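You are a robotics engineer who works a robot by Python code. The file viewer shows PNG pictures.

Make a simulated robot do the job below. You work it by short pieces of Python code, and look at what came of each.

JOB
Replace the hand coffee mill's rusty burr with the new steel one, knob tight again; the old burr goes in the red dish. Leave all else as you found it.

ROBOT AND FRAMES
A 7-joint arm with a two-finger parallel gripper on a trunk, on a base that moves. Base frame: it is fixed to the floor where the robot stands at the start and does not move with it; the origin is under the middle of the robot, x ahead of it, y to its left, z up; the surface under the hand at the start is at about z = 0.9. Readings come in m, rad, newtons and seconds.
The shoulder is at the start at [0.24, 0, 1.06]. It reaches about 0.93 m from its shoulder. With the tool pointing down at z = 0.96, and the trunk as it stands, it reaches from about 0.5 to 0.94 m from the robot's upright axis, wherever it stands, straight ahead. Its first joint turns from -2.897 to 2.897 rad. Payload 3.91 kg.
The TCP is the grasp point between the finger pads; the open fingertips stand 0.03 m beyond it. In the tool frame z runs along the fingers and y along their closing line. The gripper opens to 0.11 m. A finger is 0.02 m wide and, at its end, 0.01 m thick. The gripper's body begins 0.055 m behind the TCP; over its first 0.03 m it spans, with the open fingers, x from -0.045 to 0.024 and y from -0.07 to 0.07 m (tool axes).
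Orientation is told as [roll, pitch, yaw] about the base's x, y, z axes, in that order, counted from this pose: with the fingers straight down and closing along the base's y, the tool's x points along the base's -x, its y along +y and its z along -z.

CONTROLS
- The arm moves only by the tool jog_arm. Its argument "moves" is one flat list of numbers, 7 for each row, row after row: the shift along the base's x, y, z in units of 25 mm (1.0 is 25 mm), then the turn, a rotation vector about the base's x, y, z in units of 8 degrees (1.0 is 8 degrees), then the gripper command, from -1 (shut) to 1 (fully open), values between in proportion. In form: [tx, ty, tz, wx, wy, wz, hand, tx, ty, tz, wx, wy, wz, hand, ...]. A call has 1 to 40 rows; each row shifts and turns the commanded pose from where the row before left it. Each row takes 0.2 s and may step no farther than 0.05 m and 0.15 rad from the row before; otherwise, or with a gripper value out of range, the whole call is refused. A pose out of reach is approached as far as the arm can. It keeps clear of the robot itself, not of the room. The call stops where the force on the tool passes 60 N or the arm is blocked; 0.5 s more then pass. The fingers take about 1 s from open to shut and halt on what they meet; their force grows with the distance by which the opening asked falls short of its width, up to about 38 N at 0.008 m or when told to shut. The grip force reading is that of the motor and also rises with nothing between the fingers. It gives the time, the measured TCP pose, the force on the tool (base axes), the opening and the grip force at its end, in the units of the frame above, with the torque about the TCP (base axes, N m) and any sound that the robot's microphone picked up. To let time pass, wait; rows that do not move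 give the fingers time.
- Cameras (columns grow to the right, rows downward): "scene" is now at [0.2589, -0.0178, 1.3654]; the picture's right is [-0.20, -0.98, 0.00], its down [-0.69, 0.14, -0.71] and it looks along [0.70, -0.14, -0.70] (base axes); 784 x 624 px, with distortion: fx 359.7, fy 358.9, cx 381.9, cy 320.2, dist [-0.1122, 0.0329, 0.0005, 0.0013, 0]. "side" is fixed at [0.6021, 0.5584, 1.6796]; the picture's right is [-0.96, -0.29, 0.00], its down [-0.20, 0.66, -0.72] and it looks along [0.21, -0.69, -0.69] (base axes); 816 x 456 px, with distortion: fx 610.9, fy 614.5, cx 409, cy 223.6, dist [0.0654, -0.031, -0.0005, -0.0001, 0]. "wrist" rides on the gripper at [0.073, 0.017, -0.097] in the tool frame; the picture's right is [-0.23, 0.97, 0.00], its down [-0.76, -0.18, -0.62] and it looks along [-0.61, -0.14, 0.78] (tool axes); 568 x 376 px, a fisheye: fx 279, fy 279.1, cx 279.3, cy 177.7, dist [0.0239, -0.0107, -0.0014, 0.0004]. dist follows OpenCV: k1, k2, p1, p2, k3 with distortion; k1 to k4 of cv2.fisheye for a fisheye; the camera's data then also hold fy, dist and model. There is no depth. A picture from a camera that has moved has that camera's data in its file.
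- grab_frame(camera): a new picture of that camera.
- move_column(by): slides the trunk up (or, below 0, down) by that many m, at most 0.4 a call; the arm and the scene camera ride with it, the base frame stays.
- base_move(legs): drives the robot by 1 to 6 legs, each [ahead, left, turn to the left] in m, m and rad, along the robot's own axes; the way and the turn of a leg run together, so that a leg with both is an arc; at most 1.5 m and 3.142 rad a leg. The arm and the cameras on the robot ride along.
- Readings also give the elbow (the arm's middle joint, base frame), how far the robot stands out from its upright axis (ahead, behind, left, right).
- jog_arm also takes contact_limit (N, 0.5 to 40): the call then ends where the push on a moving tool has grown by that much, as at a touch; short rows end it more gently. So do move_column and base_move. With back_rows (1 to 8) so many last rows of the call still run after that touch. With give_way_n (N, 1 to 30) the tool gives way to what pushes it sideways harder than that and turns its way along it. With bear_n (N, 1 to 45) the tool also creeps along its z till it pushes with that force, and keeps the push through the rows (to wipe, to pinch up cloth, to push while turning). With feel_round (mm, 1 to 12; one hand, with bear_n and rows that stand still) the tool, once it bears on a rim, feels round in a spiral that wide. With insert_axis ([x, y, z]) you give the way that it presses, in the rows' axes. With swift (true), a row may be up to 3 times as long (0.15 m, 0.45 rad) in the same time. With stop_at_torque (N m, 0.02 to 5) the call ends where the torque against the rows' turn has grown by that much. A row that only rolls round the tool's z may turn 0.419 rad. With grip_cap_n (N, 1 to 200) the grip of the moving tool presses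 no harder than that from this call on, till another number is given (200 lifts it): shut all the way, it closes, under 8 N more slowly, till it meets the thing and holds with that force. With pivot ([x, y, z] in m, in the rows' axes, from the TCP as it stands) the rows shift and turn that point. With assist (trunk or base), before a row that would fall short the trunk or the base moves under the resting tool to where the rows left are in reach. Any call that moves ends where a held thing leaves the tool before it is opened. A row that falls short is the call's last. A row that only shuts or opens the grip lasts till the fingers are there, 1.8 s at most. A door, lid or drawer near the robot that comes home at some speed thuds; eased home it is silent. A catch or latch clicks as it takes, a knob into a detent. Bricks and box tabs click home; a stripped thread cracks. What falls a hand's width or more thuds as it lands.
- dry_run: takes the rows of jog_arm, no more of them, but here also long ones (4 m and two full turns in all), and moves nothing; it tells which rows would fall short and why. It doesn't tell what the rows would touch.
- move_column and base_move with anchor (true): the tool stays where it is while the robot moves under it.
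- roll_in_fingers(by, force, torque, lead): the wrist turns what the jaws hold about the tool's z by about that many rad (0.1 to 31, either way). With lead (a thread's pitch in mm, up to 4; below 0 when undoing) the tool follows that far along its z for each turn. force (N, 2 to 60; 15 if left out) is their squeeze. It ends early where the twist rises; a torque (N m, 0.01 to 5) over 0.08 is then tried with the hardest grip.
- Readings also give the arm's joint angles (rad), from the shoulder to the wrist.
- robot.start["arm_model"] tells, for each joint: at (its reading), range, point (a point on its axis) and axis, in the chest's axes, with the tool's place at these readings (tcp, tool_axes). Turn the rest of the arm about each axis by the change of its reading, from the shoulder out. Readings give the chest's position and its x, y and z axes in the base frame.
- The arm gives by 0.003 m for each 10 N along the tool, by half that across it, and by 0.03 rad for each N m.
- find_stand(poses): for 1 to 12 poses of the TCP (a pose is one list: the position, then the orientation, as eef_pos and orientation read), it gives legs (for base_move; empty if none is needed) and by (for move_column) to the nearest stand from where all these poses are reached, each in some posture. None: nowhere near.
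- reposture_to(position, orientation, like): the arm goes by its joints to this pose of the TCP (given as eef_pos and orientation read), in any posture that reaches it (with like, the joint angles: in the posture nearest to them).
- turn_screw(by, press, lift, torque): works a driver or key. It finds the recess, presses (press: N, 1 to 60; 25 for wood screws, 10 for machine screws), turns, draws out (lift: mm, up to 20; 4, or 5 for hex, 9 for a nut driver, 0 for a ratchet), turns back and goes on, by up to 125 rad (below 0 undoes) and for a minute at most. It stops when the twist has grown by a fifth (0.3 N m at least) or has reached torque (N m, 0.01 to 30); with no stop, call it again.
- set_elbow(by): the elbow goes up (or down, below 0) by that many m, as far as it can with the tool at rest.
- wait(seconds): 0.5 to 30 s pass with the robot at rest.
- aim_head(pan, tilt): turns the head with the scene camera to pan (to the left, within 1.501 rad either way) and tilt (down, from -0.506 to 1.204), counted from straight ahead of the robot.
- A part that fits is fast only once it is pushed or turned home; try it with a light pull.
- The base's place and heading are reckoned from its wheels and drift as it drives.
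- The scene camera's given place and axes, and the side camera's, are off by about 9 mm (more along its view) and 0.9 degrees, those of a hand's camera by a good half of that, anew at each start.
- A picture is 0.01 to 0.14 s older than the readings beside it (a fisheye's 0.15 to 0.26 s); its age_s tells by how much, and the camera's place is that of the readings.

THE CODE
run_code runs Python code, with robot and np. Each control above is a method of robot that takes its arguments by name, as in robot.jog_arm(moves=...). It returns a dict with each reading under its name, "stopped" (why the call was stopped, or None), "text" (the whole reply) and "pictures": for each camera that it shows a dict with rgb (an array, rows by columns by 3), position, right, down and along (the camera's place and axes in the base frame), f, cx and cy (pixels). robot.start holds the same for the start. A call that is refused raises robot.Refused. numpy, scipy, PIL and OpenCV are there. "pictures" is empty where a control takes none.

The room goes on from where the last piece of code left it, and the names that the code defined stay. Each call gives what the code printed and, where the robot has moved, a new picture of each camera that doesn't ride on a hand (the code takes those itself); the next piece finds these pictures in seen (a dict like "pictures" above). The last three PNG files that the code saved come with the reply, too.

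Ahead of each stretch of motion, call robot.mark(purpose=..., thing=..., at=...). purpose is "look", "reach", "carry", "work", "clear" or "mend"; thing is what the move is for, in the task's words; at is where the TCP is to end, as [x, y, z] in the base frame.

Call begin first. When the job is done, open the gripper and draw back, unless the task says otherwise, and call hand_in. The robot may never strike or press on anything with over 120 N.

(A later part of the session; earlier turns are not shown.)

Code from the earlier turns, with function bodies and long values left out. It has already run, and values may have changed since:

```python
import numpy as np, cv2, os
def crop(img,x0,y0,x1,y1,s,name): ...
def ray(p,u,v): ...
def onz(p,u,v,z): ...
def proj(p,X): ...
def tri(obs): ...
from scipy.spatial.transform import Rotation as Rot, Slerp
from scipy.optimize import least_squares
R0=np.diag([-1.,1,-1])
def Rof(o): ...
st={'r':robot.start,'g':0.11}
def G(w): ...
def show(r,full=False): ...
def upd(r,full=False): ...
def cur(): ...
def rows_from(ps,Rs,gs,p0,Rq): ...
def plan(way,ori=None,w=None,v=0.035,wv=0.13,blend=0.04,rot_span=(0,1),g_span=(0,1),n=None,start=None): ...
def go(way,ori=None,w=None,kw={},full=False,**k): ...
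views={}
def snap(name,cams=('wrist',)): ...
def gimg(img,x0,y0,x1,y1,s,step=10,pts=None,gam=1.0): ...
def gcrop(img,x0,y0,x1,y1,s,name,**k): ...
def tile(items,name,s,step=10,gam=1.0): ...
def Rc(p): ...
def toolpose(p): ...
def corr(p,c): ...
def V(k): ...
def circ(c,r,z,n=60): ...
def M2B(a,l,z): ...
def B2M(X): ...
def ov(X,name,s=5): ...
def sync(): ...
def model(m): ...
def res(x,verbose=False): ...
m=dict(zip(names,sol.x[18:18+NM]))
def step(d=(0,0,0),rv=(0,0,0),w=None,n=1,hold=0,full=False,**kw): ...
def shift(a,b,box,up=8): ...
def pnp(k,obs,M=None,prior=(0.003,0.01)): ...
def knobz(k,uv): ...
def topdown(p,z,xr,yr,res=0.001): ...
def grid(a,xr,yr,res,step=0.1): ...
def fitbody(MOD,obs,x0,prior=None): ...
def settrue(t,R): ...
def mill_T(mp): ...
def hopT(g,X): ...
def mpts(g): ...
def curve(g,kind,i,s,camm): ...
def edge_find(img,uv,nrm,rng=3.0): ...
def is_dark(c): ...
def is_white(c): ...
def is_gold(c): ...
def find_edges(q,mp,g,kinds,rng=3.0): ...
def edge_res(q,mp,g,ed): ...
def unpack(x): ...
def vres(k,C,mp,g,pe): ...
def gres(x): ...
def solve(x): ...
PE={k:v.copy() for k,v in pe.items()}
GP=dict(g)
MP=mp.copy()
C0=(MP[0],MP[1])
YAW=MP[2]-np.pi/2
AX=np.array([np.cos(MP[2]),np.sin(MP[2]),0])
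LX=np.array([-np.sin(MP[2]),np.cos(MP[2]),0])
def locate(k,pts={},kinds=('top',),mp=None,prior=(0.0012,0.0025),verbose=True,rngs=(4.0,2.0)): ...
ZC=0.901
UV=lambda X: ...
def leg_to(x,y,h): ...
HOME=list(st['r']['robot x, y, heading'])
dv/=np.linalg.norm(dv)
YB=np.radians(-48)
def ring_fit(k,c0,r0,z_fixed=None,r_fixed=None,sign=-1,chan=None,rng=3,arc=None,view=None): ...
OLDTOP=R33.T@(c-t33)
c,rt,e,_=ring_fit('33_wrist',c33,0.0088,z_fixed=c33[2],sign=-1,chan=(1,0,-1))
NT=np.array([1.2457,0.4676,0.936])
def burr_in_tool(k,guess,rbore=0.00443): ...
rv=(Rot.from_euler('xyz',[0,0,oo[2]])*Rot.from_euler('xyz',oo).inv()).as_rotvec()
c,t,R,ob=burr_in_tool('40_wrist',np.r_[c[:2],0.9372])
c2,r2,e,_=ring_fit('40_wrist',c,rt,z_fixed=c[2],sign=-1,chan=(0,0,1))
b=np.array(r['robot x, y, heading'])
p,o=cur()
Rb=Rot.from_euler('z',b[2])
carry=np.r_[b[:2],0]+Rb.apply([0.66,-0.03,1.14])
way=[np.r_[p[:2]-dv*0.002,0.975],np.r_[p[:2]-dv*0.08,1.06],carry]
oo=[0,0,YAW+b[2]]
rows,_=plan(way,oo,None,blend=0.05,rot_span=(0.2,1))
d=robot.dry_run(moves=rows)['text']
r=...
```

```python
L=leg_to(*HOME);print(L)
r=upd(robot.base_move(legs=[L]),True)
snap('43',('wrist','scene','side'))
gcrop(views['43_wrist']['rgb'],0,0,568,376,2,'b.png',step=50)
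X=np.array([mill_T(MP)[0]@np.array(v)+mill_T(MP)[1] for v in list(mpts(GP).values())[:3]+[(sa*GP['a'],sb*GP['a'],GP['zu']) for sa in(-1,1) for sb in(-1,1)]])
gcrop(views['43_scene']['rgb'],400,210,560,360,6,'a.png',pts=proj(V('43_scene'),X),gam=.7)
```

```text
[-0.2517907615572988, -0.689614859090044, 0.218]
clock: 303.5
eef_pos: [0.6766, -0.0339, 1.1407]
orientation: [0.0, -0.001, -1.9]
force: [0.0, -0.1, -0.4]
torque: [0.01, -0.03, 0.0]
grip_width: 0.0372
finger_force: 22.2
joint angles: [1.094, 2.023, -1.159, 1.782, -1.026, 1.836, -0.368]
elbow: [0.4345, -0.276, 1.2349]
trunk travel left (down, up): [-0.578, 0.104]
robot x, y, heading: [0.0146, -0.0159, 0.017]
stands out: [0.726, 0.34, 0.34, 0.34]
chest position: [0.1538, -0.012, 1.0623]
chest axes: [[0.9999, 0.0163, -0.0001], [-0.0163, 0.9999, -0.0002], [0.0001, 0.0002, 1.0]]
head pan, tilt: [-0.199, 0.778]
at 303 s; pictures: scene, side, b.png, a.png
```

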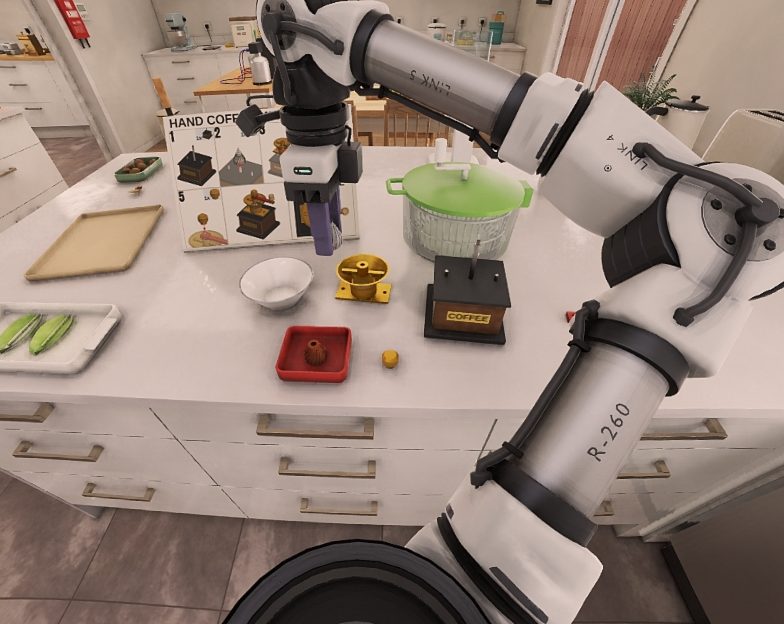

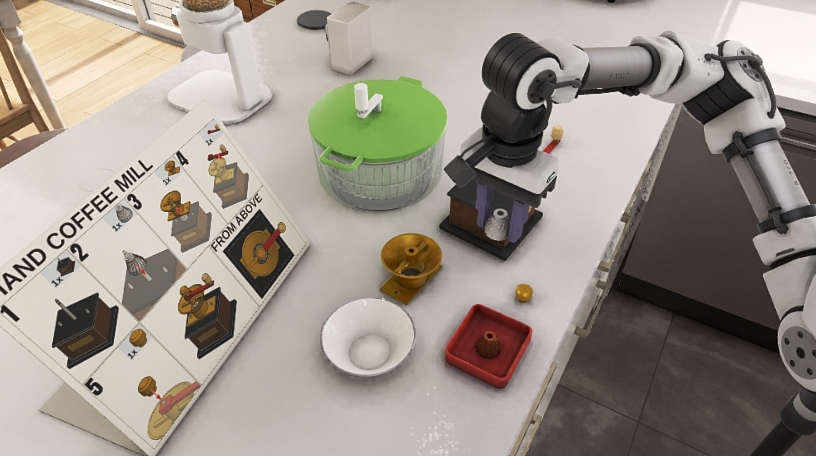

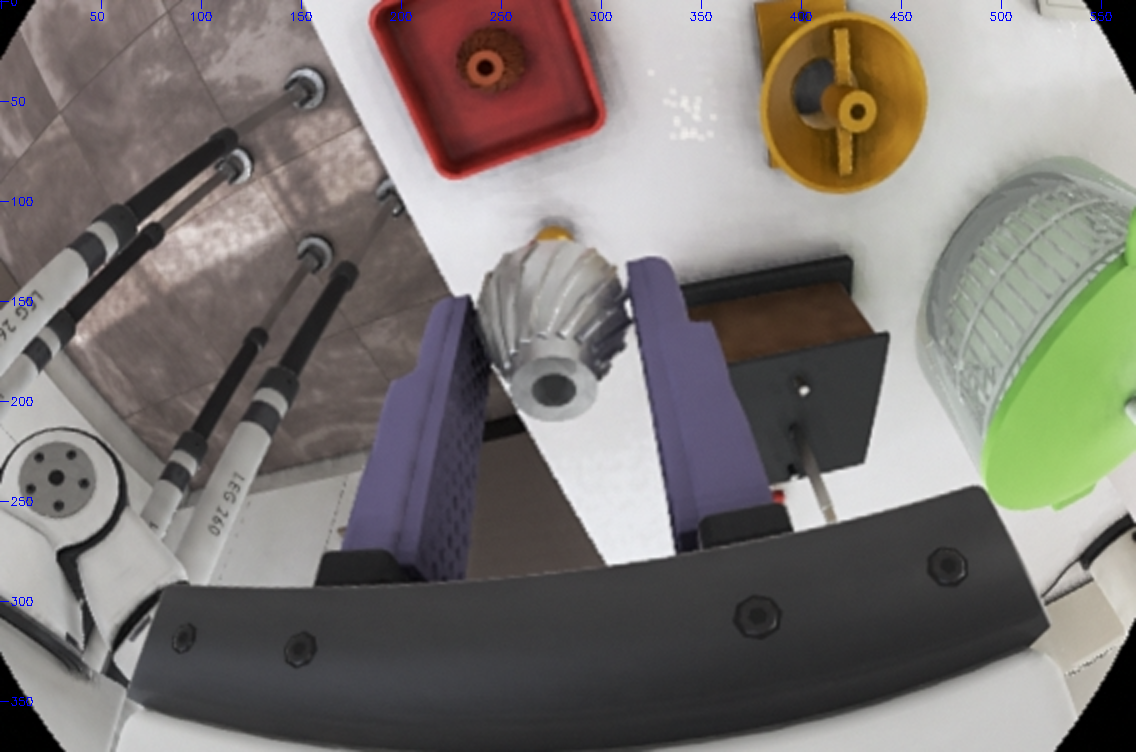

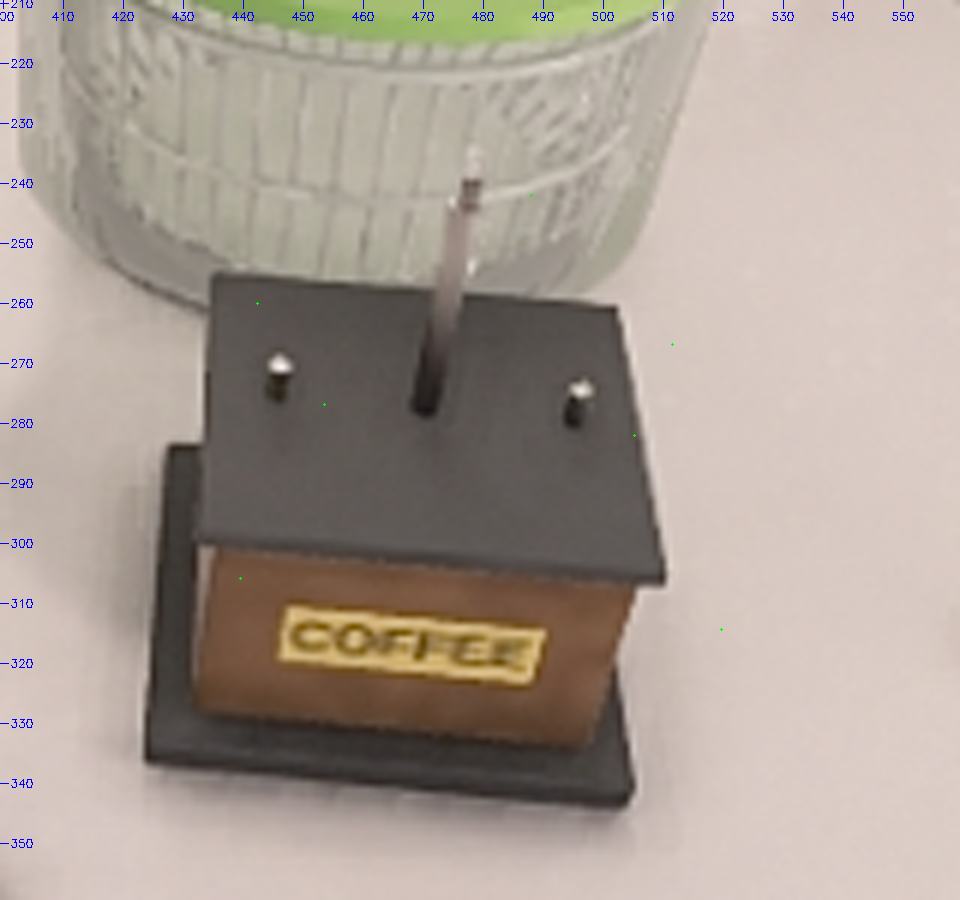

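```python
MP_OLD=MP.copy()
def fit_mill(ks,pts,mp0,kinds=('top',)):
    mp=np.array(mp0,float);M=mpts(GP)
    def pr(mp):
        R,t=mill_T(mp);return [(proj(V(k),R@np.array(M[n])+t)[0]-uv)/0.4 for k,o in pts.items() for n,uv in o.items()]
    if pts: mp=least_squares(lambda x:np.concatenate(pr(x)),mp,x_scale=0.01).x
    for rng in(3,2):
        ed={k:find_edges(V(k),mp,GP,kinds,rng) for k in ks}
        s=least_squares(lambda x:np.concatenate(pr(x)+[edge_res(V(k),x,GP,ed[k])/0.6 for k in ks]),mp,x_scale=0.01,loss='soft_l1');mp=s.x
    print('mill',mp.round(4),'rms',s.fun.std().round(2),len(s.fun));return mp
ref=fit_mill(['28_scene'],{'28_scene':{'pinL':(453.6,269),'pinR':(503.8,273.7)}},MP)
new=fit_mill(['43_scene'],{'43_scene':{'pinL':(446.1,270.4),'pinR':(496.5,274.6)}},MP)
MP=MP_OLD+new-ref
def setmill(mp):
    global MP,C0,YAW,AX,LX
    MP=np.array(mp);m.update(cx=MP[0],cy=MP[1],yaw=MP[2]);C0=(MP[0],MP[1]);YAW=MP[2]-np.pi/2
    AX=np.array([np.cos(MP[2]),np.sin(MP[2]),0]);LX=np.array([-np.sin(MP[2]),np.cos(MP[2]),0])
setmill(MP);print(MP)
def o2n(X):
    Ro,to=mill_T(MP_OLD);Rn,tn=mill_T(MP);return Rn@Ro.T@(np.array(X)-to)+tn
print('check card corner',o2n(onz(V('2_scene'),189.5,249,ZC)),onz(V('43_scene'),184.3,251,ZC))
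print('check hopper',o2n(onz(V('35_scene'),370,263,0.967)), tri([(V('43_wrist'),428.3,55.7),(V('43_scene'),362.5,265)]))
way=[[MP[0],MP[1],1.135],[MP[0],MP[1],1.113]]
rows,_=plan(way,[0,0,YAW],blend=0.02);d=robot.dry_run(moves=rows)['text'];print(d)
if 'every row' in d:
    go(way,[0,0,YAW],blend=0.02,v=0.03)
    snap('44',('wrist','scene','side'))
    t,R=locate('44_wrist',prior=(0.003,0.004),rngs=(6,3,2))
    gcrop(views['44_wrist']['rgb'],150,0,400,240,4,'b.png',gam=.8)
    tile([(views['44_scene']['rgb'],450,200,510,285),(views['44_side']['rgb'],470,110,530,195)],'a.png',10,gam=.8)
```

```text
mill [ 0.6973 -0.2691 -0.3334] rms 0.57 36
mill [ 0.7173 -0.2621 -0.3143] rms 0.23 34
[ 0.71709523 -0.26208219 -0.32071942]
check card corner [1.04339444 0.30872083 0.901     ] [1.04626609 0.30916744 0.901     ]
check hopper [ 0.81690129 -0.0926365   0.967     ] (array([ 0.81920446, -0.09184586,  0.96337434]), [0.0005, 0.0005])
every row is in reach
t 306.0 pos [0.7185, -0.2627, 1.1138] ori [0.0, 0.0, -1.89] F [-0.3, 0.3, -0.6] T [-0.01, 0.04, 0.0] w 0.0372 ff 22.1 stop None
44_wrist true [ 0.7178 -0.2623  1.1136] [-1.3000e-03 -8.0000e-04 -1.8911e+00] n 47 rms 0.22 in mill frame [8.0000e-04 0.0000e+00 1.1136e+00]
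at 306 s; pictures: scene, side, b.png, a.png
```

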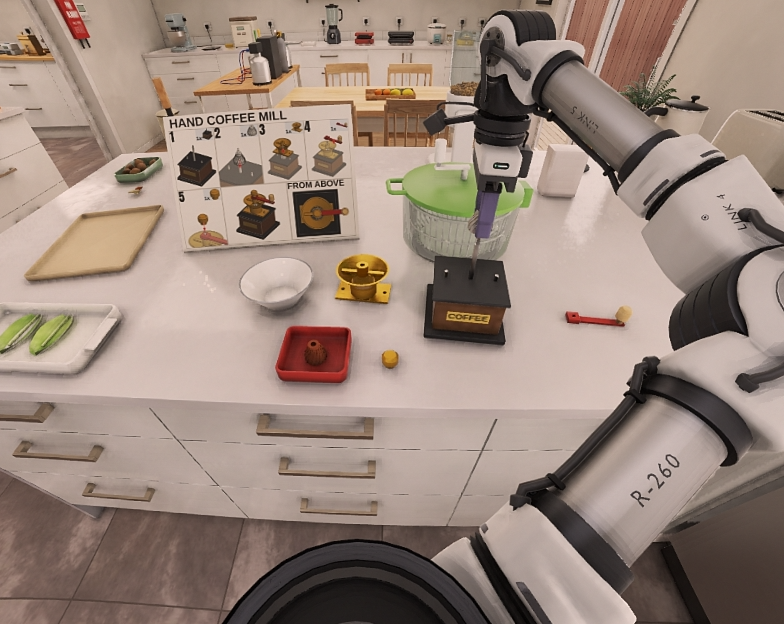

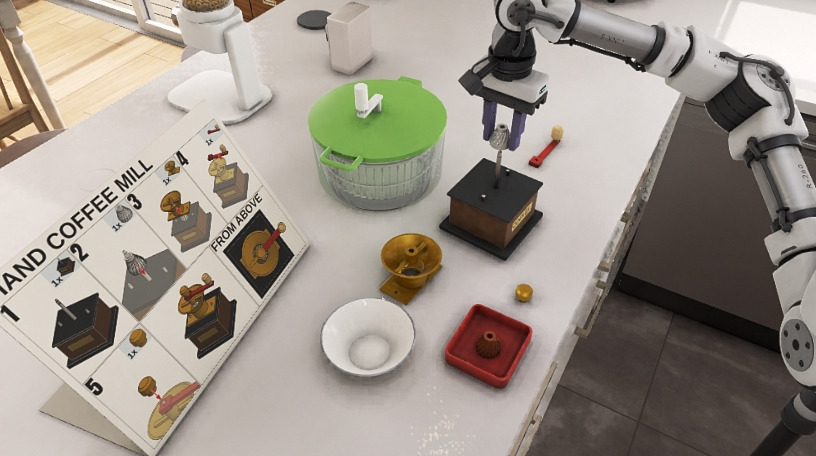

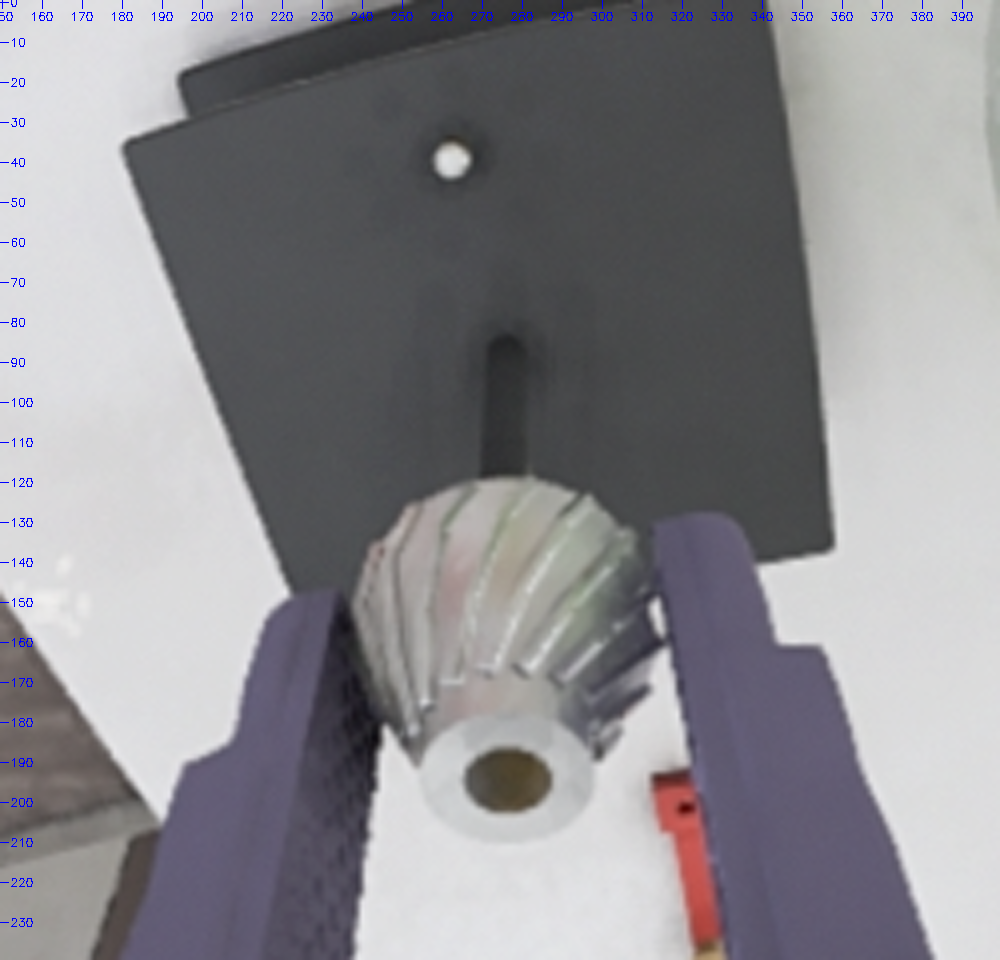

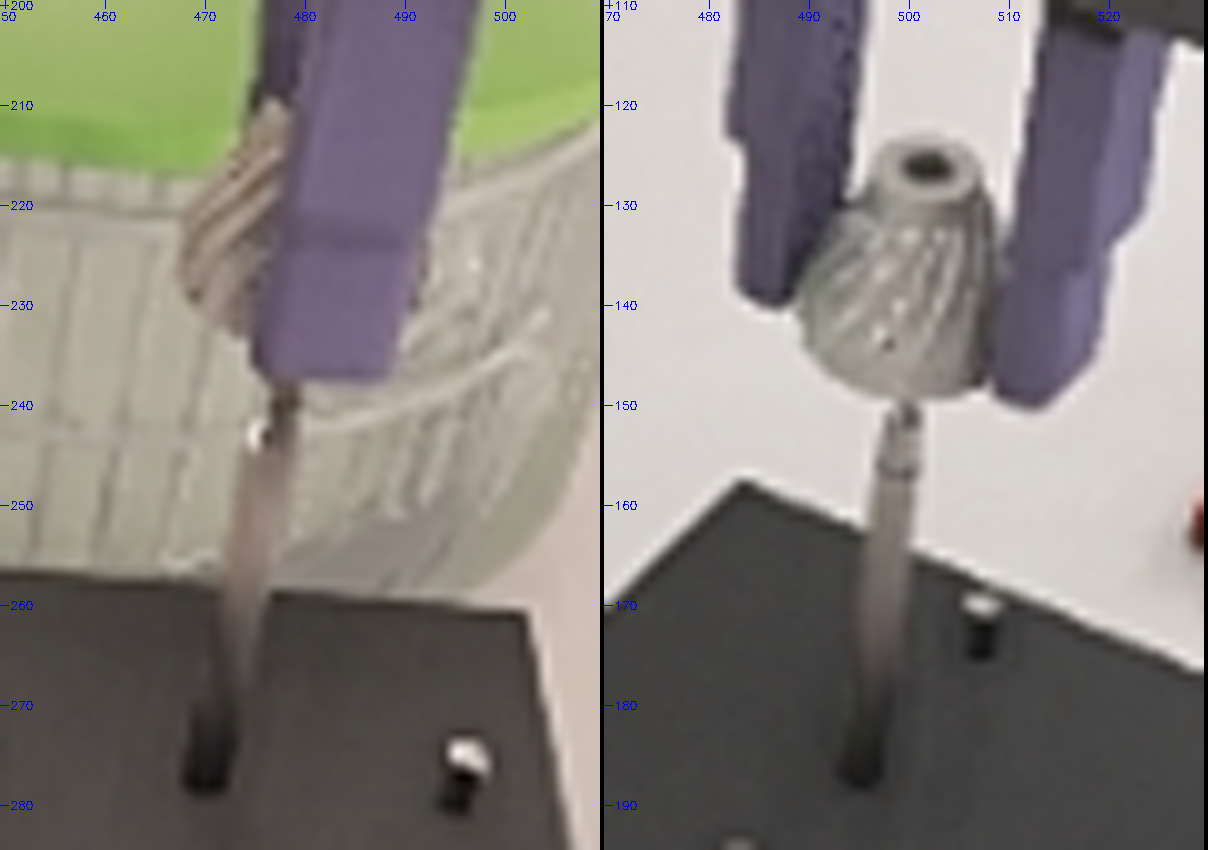

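```python
def Vside(k):
    q=V(k);Ro,to=mill_T(MP_OLD);Rn,tn=mill_T(MP);Q=Rn@Ro.T;q=dict(q)
    q['position']=Q@(q['position']-to)+tn
    for n in('right','down','along'): q[n]=Q@q[n]
    return q
t,R=locate('44_wrist',{'pinL':(262.4,39.4)},prior=(0.003,0.004))
for zt in(-0.002,-0.0005,0.001):
    g0=t+R@[0,0,zt];c,r_,e,_=ring_fit('44_wrist',g0,0.0045,z_fixed=g0[2],sign=1)
    print('bore in tool',(R.T@(c-t)).round(4),round(r_,5),'mill',B2M(c).round(4),'side px',proj(Vside('44_side'),c).round(1))
t3,R3=toolpose(corr(views['33_wrist'],PE['33_wrist']));print('old check',proj(V('33_side'),t3+R3@OLDTOP))
c=t+R@[0.0004,-0.0002,-0.0005]
X=np.vstack([circ(c,r_,c[2]+dz,40) for r_,dz in [(0.0193,-0.0313),(0.0193,-0.0243),(0.0093,0),(0.0045,0)]])
co=t3+R3@OLDTOP;Xo=np.vstack([circ(co,r_,co[2]+dz,40) for r_,dz in [(0.0187,-0.0313),(0.0187,-0.0243),(0.0088,0),(0.0045,0)]])
tile([(views['44_scene']['rgb'],462,204,498,242,proj(V('44_scene'),X)),(views['44_side']['rgb'],484,117,516,155,proj(Vside('44_side'),X))],'a.png',20,gam=.8,step=5)
tile([(views['33_scene']['rgb'],471,204,507,242,proj(V('33_scene'),Xo)),(views['33_side']['rgb'],486,119,518,157,proj(V('33_side'),Xo))],'b.png',20,gam=.8,step=5)
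tile([(views['44_wrist']['rgb'],230,110,325,215,proj(V('44_wrist'),X)),(views['33_wrist']['rgb'],230,110,325,215,proj(V('33_wrist'),Xo))],'c.png',8,gam=.8)
```

```text
44_wrist true [ 0.7179 -0.2623  1.1136] [-1.7000e-03 -1.2000e-03 -1.8913e+00] n 47 rms 0.23 in mill frame [8.0000e-04 1.0000e-04 1.1136e+00]
bore in tool [ 0.0016  0.0001 -0.002 ] 0.00449 mill [9.0000e-04 1.7000e-03 1.1156e+00] side px [[501.7 125.9]]
bore in tool [ 0.0003 -0.0002 -0.0005] 0.00457 mill [6.0000e-04 4.0000e-04 1.1141e+00] side px [[502.2 126.4]]
bore in tool [-0.001  -0.0006  0.001 ] 0.00465 mill [ 3.0000e-04 -9.0000e-04  1.1126e+00] side px [[502.7 126.8]]
old check [[503.78671677 128.42923932]]
at 306 s; pictures: a.png, b.png, c.png
```

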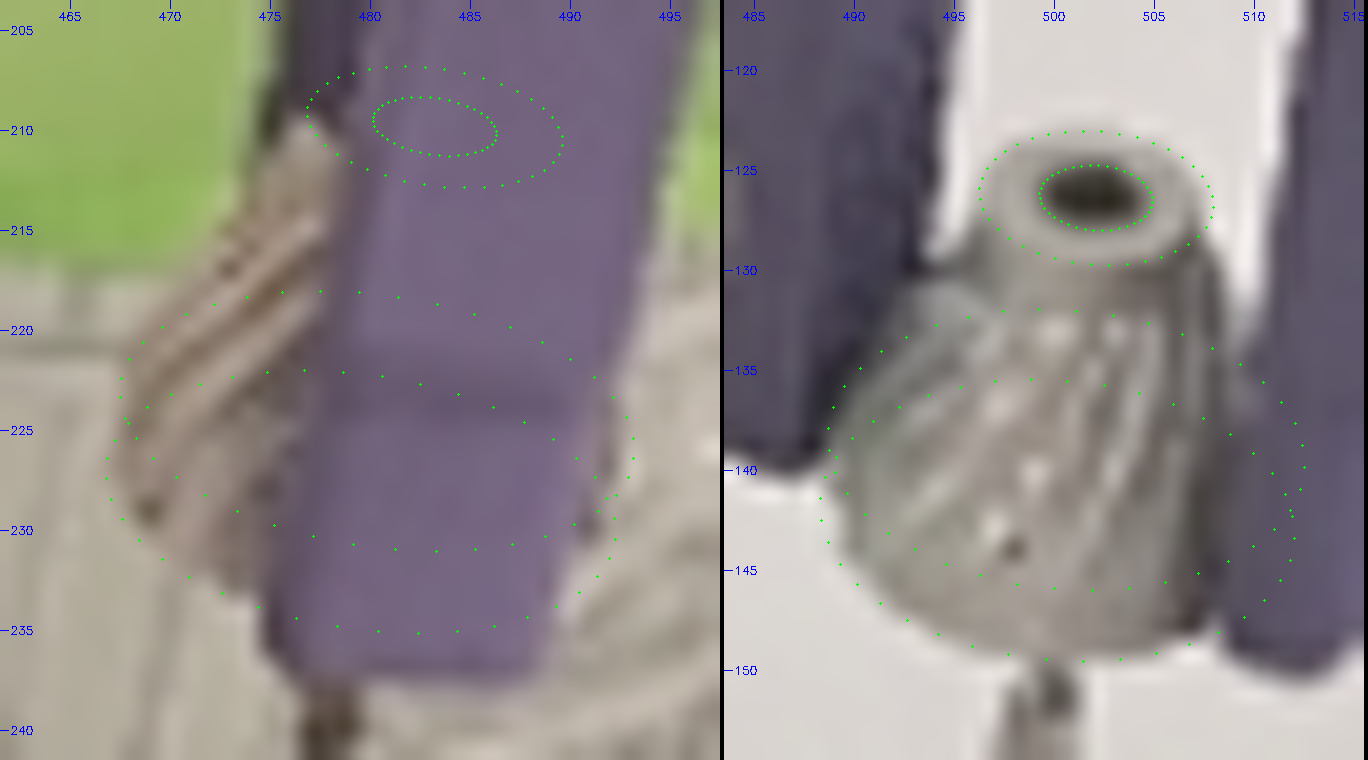

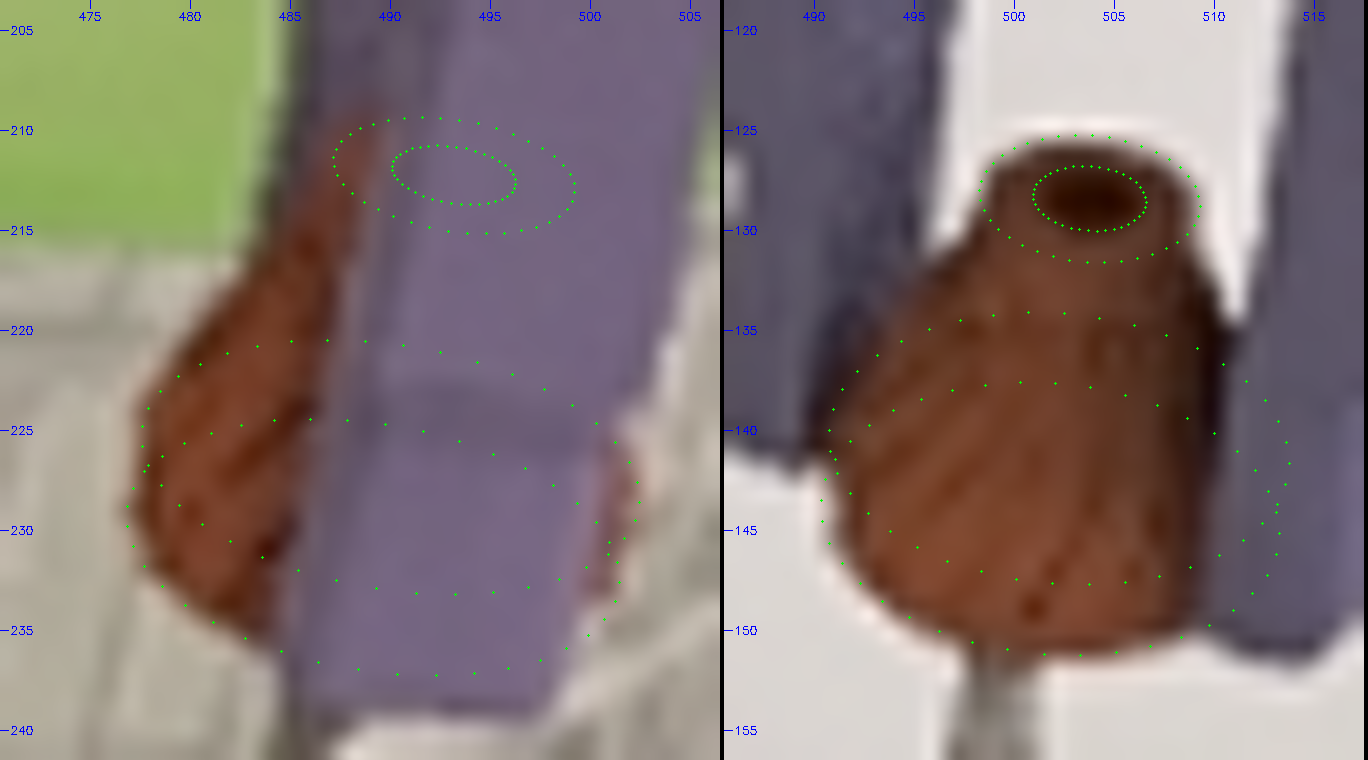

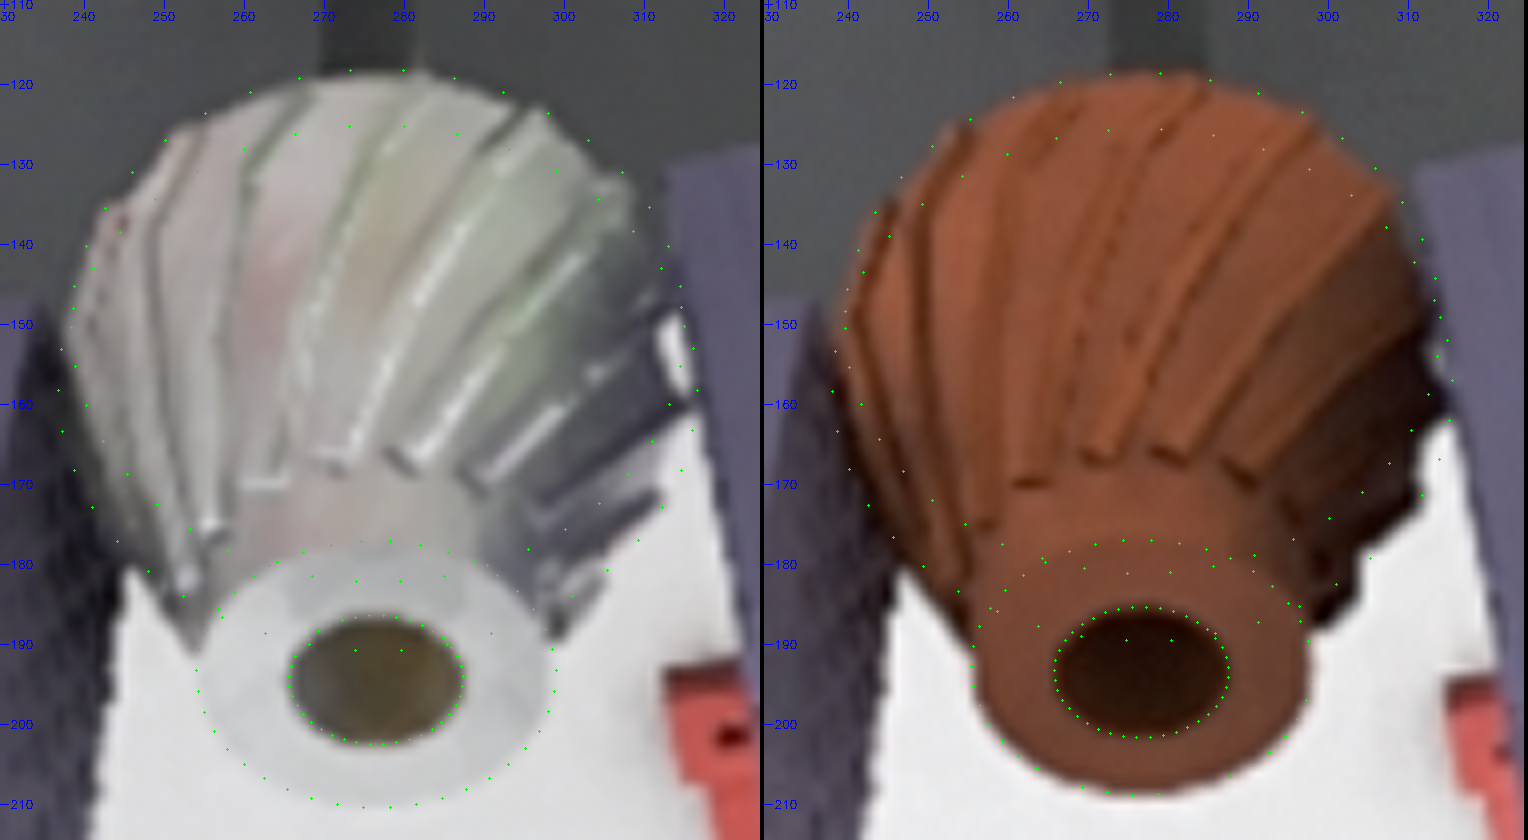

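```python
BORE=np.array([0.0005,-0.0002,-0.0007])
def off_axis(t,R,Xt):
    X=t+R@Xt;return np.array([MP[0]-X[0],MP[1]-X[1],0.]),X
BOT=BORE+[0,0,0.0313]
d,X=off_axis(t,R,BOT);print(d)
r=step(d+[0,0,-0.0145],n=6,contact_limit=2.5)
snap('45',('wrist',));t,R=locate('45_wrist',prior=(0.0015,0.003));d,X=off_axis(t,R,BOT);print('off',d.round(4),'bottom z',X[2].round(4))
if not r['stopped']:
    if np.linalg.norm(d)>0.00035:
        g_=G(0.0);rows=[d[0]/0.025,d[1]/0.025,-0.001/0.025,0,0,0,g_]+[0,0,-0.002/0.025,0,0,0,g_]*8
        r=upd(robot.jog_arm(moves=[float(x) for x in rows],contact_limit=3))
    else: r=step((0,0,-0.017),n=8,contact_limit=3)
    snap('46',('wrist','scene','side'));t,R=locate('46_wrist',prior=(0.0015,0.003));d,X=off_axis(t,R,BOT);print('off',d.round(4),'bottom z',X[2].round(4))
    gcrop(views['46_wrist']['rgb'],150,0,400,240,4,'b.png',gam=.8)
    tile([(views['46_scene']['rgb'],450,200,510,285),(views['46_side']['rgb'],470,110,530,195)],'a.png',10,gam=.8)
```

```text
[-0.00073592 -0.00034532  0.        ]
t 307.5 pos [0.7164, -0.2616, 1.0982] ori [0.0, 0.0, -1.89] F [-0.6, 0.0, -1.2] T [0.04, 0.02, 0.0] w 0.0372 ff 22.8 stop None
45_wrist true [ 0.7156 -0.2617  1.0989] [-3.000e-04  4.000e-04 -1.891e+00] n 49 rms 0.84 in mill frame [-1.5000e-03 -1.0000e-04  1.0989e+00]
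off [ 0.0015 -0.0009  0.    ] bottom z 1.0683
t 309.7 pos [0.717, -0.2638, 1.0803] ori [0.0, 0.0, -1.89] F [-0.3, -0.3, -1.0] T [0.0, -0.02, 0.02] w 0.0372 ff 22.5 stop None
46_wrist true [ 0.7169 -0.263   1.0815] [-1.4000e-03 -8.0000e-04 -1.8915e+00] n 50 rms 0.99 in mill frame [ 1.0000e-04 -9.0000e-04  1.0815e+00]
off [0.0003 0.0004 0.    ] bottom z 1.0509
at 310 s; pictures: scene, side, b.png, a.png
```

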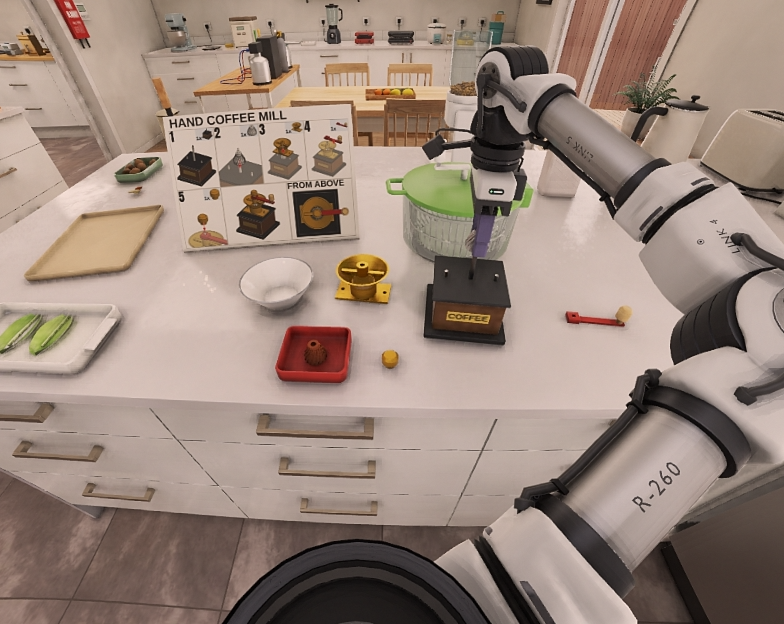

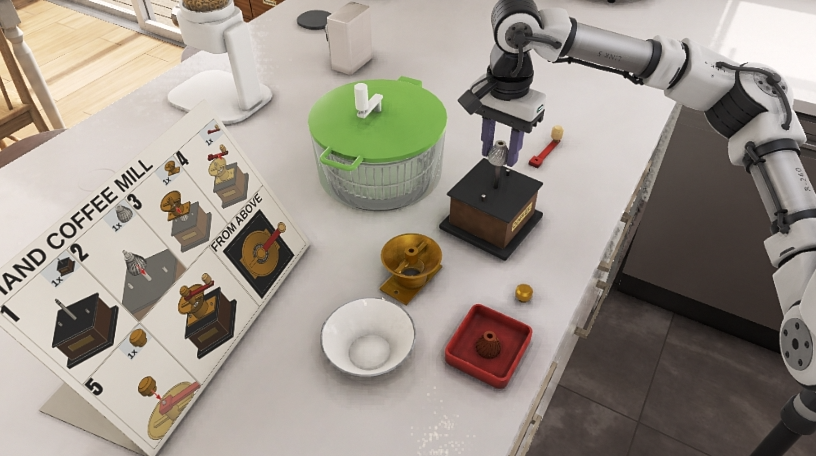

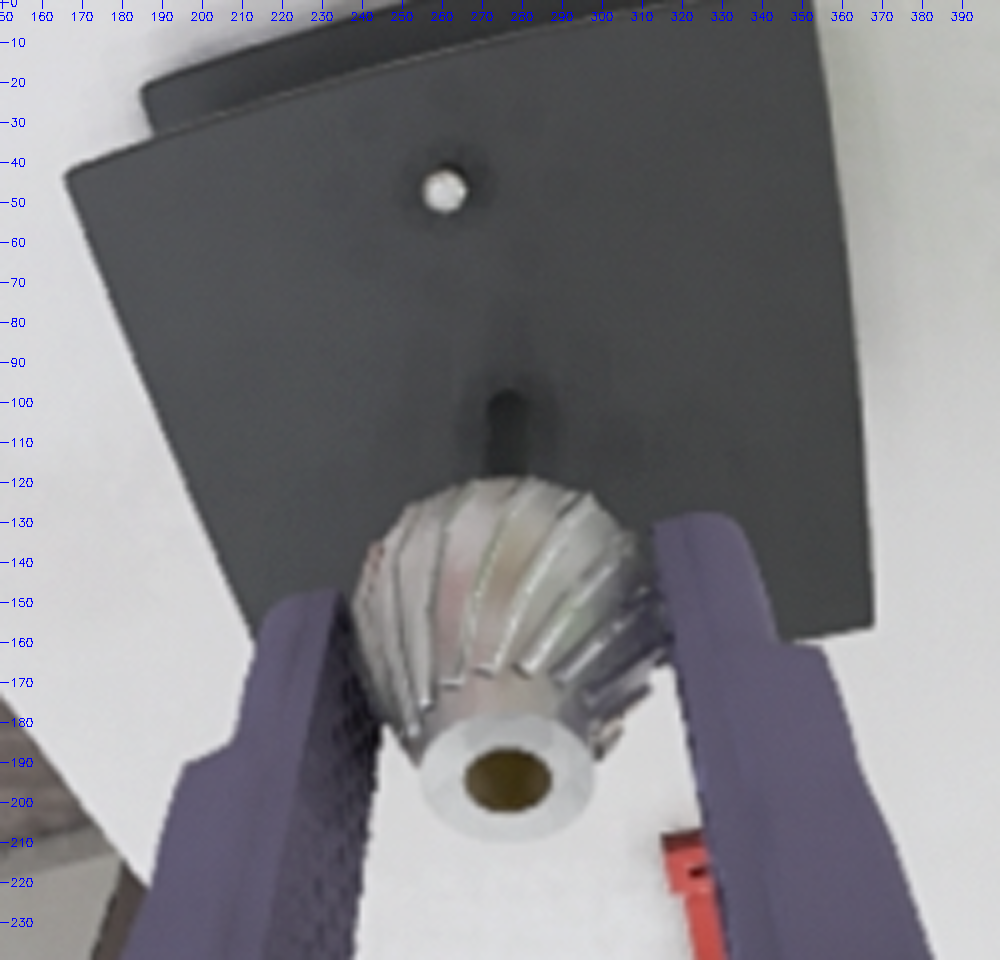

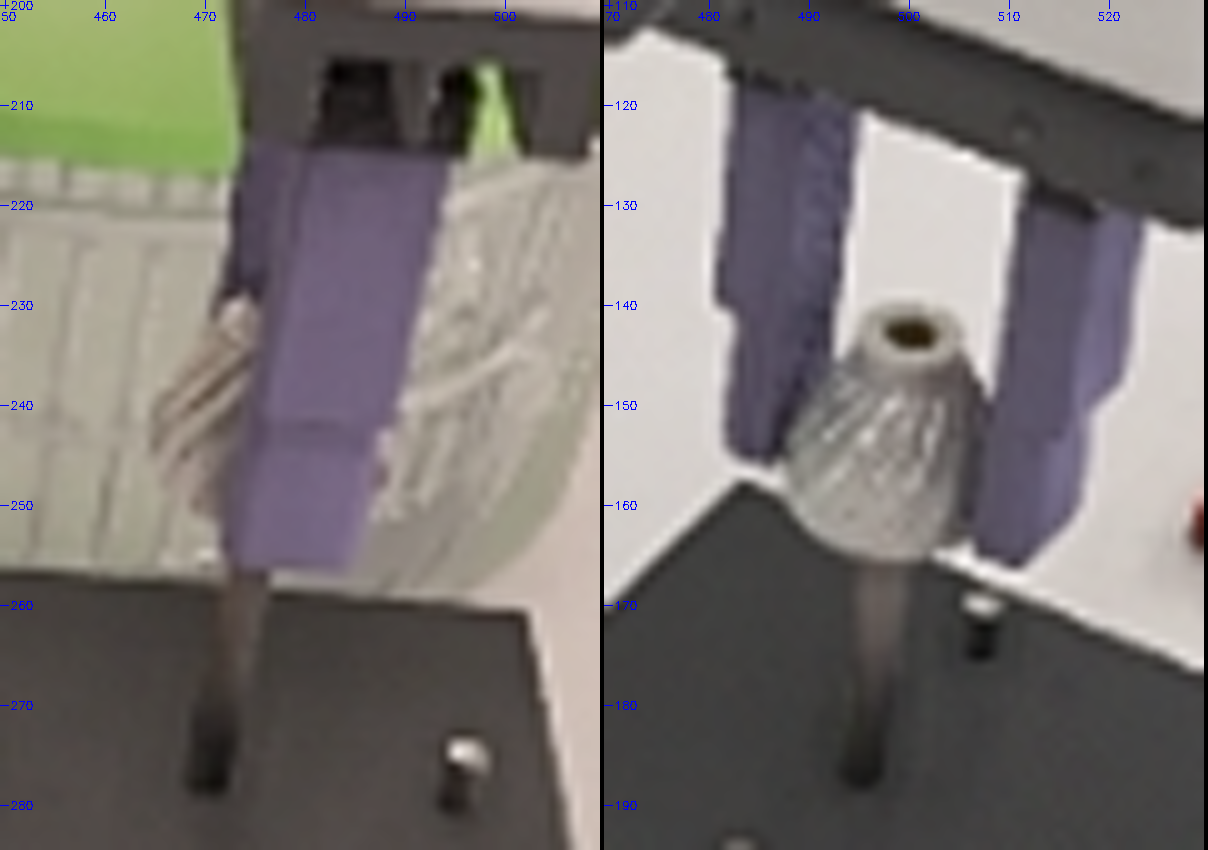

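```python
r=step((0.0002,0.0002,-0.032),n=8,contact_limit=4)
snap('47',('wrist',));t,R=locate('47_wrist',prior=(0.0015,0.003));d,X=off_axis(t,R,BOT);print('off',d.round(4),'bottom z',X[2].round(4))
if not r['stopped']:
    g_=G(0.0);rest=X[2]-0.989
    rows=[d[0]/0.025/2,d[1]/0.025/2,-(rest-0.006)/6/0.025,0,0,0,g_]*2+[0,0,-(rest-0.006)/6/0.025,0,0,0,g_]*4+[0,0,-0.0012/0.025,0,0,0,g_]*8
    r=upd(robot.jog_arm(moves=[float(x) for x in rows],contact_limit=4),True)
    snap('48',('wrist','scene','side'));t,R=locate('48_wrist',prior=(0.0015,0.003));d,X=off_axis(t,R,BOT);print('off',d.round(4),'bottom z',X[2].round(4))
    tile([(views[k]['rgb'],200,60,360,295) for k in('31_wrist','48_wrist')],'b.png',4,gam=.7)
    tile([(views['48_side']['rgb'],470,140,530,210),(views['31_side']['rgb'],470,140,530,210)],'a.png',10,gam=.8)
```

```text
t 312.0 pos [0.7168, -0.2629, 1.0534] ori [0.0, 0.0, -1.89] F [0.0, -2.4, 0.0] T [0.0, -0.01, -0.02] w 0.0372 ff 22.2 stop stopped in row 8: the force on the tool changed by as much as was asked; the commanded pose now lies on the row's line, as far along as the tool got
47_wrist true [ 0.7166 -0.2628  1.0521] [-1.2000e-03 -5.0000e-04 -1.8901e+00] n 57 rms 0.68 in mill frame [-3.0000e-04 -8.0000e-04  1.0521e+00]
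off [0.0006 0.0002 0.    ] bottom z 1.0215
at 312 s; pictures: scene, side
```

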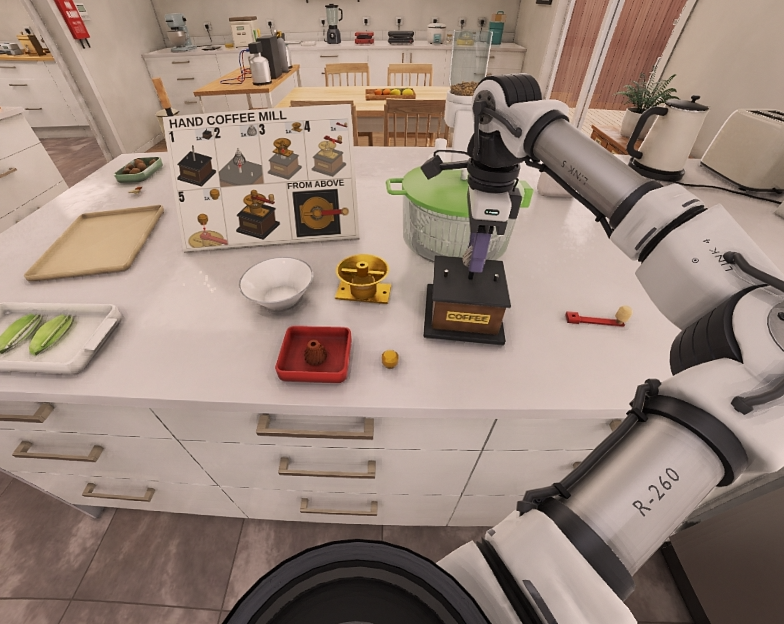

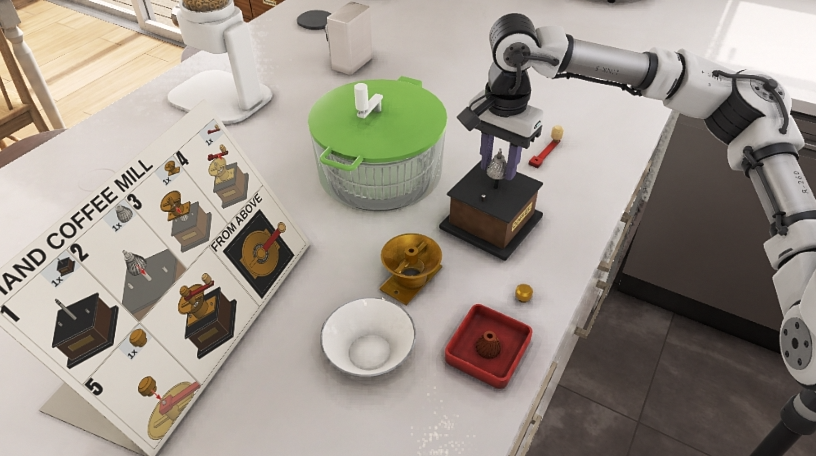

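```python
g_=G(0.0);rest=X[2]-0.989
rows=[0,-0.001/0.025,-0.002/0.025,0,0,0,g_]+[0,-0.00005/0.025,-(rest-0.008)/6/0.025,0,0,0,g_]*6+[0,0,-0.0012/0.025,0,0,0,g_]*8
r=upd(robot.jog_arm(moves=[float(x) for x in rows],contact_limit=5),True)
snap('48',('wrist','scene','side'));t,R=locate('48_wrist',prior=(0.0015,0.003));d,X=off_axis(t,R,BOT);print('off',d.round(4),'bottom z',X[2].round(4))
tile([(views[k]['rgb'],215,60,345,295) for k in('47_wrist','48_wrist','31_wrist')],'b.png',4,gam=.7)
tile([(views['48_side']['rgb'],470,140,530,210),(views['31_side']['rgb'],470,140,530,210)],'a.png',10,gam=.8)
```

```text
clock: 314.3
eef_pos: [0.717, -0.2643, 1.0248]
orientation: [0.0, 0.002, -1.89]
force: [0.1, 1.2, -1.8]
torque: [0.02, -0.02, -0.01]
grip_width: 0.0368
finger_force: 21.6
joint angles: [1.34, 1.801, -1.367, 1.595, -1.33, 1.765, -0.934]
elbow: [0.3706, -0.3418, 1.1515]
joints allow a turn about the tool's z of: [2.618, -2.094]
trunk travel left (down, up): [-0.579, 0.104]
robot x, y, heading: [0.0146, -0.016, 0.017]
stands out: [0.763, 0.34, 0.34, 0.397]
chest position: [0.1537, -0.0123, 1.0627]
chest axes: [[0.9999, 0.0162, -0.0001], [-0.0162, 0.9999, 0.0], [0.0001, 0.0, 1.0]]
head pan, tilt: [-0.199, 0.778]
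stopped in row 9: the force on the tool changed by as much as was asked; the commanded pose now lies on the row's line, as far along as the tool got
48_wrist true [ 0.7168 -0.2643  1.0244] [-3.2000e-03  1.5000e-03 -1.8911e+00] n 56 rms 0.24 in mill frame [ 4.0000e-04 -2.2000e-03  1.0244e+00]
off [0.0004 0.0016 0.    ] bottom z 0.9938
at 314 s; pictures: scene, side, b.png, a.png
```

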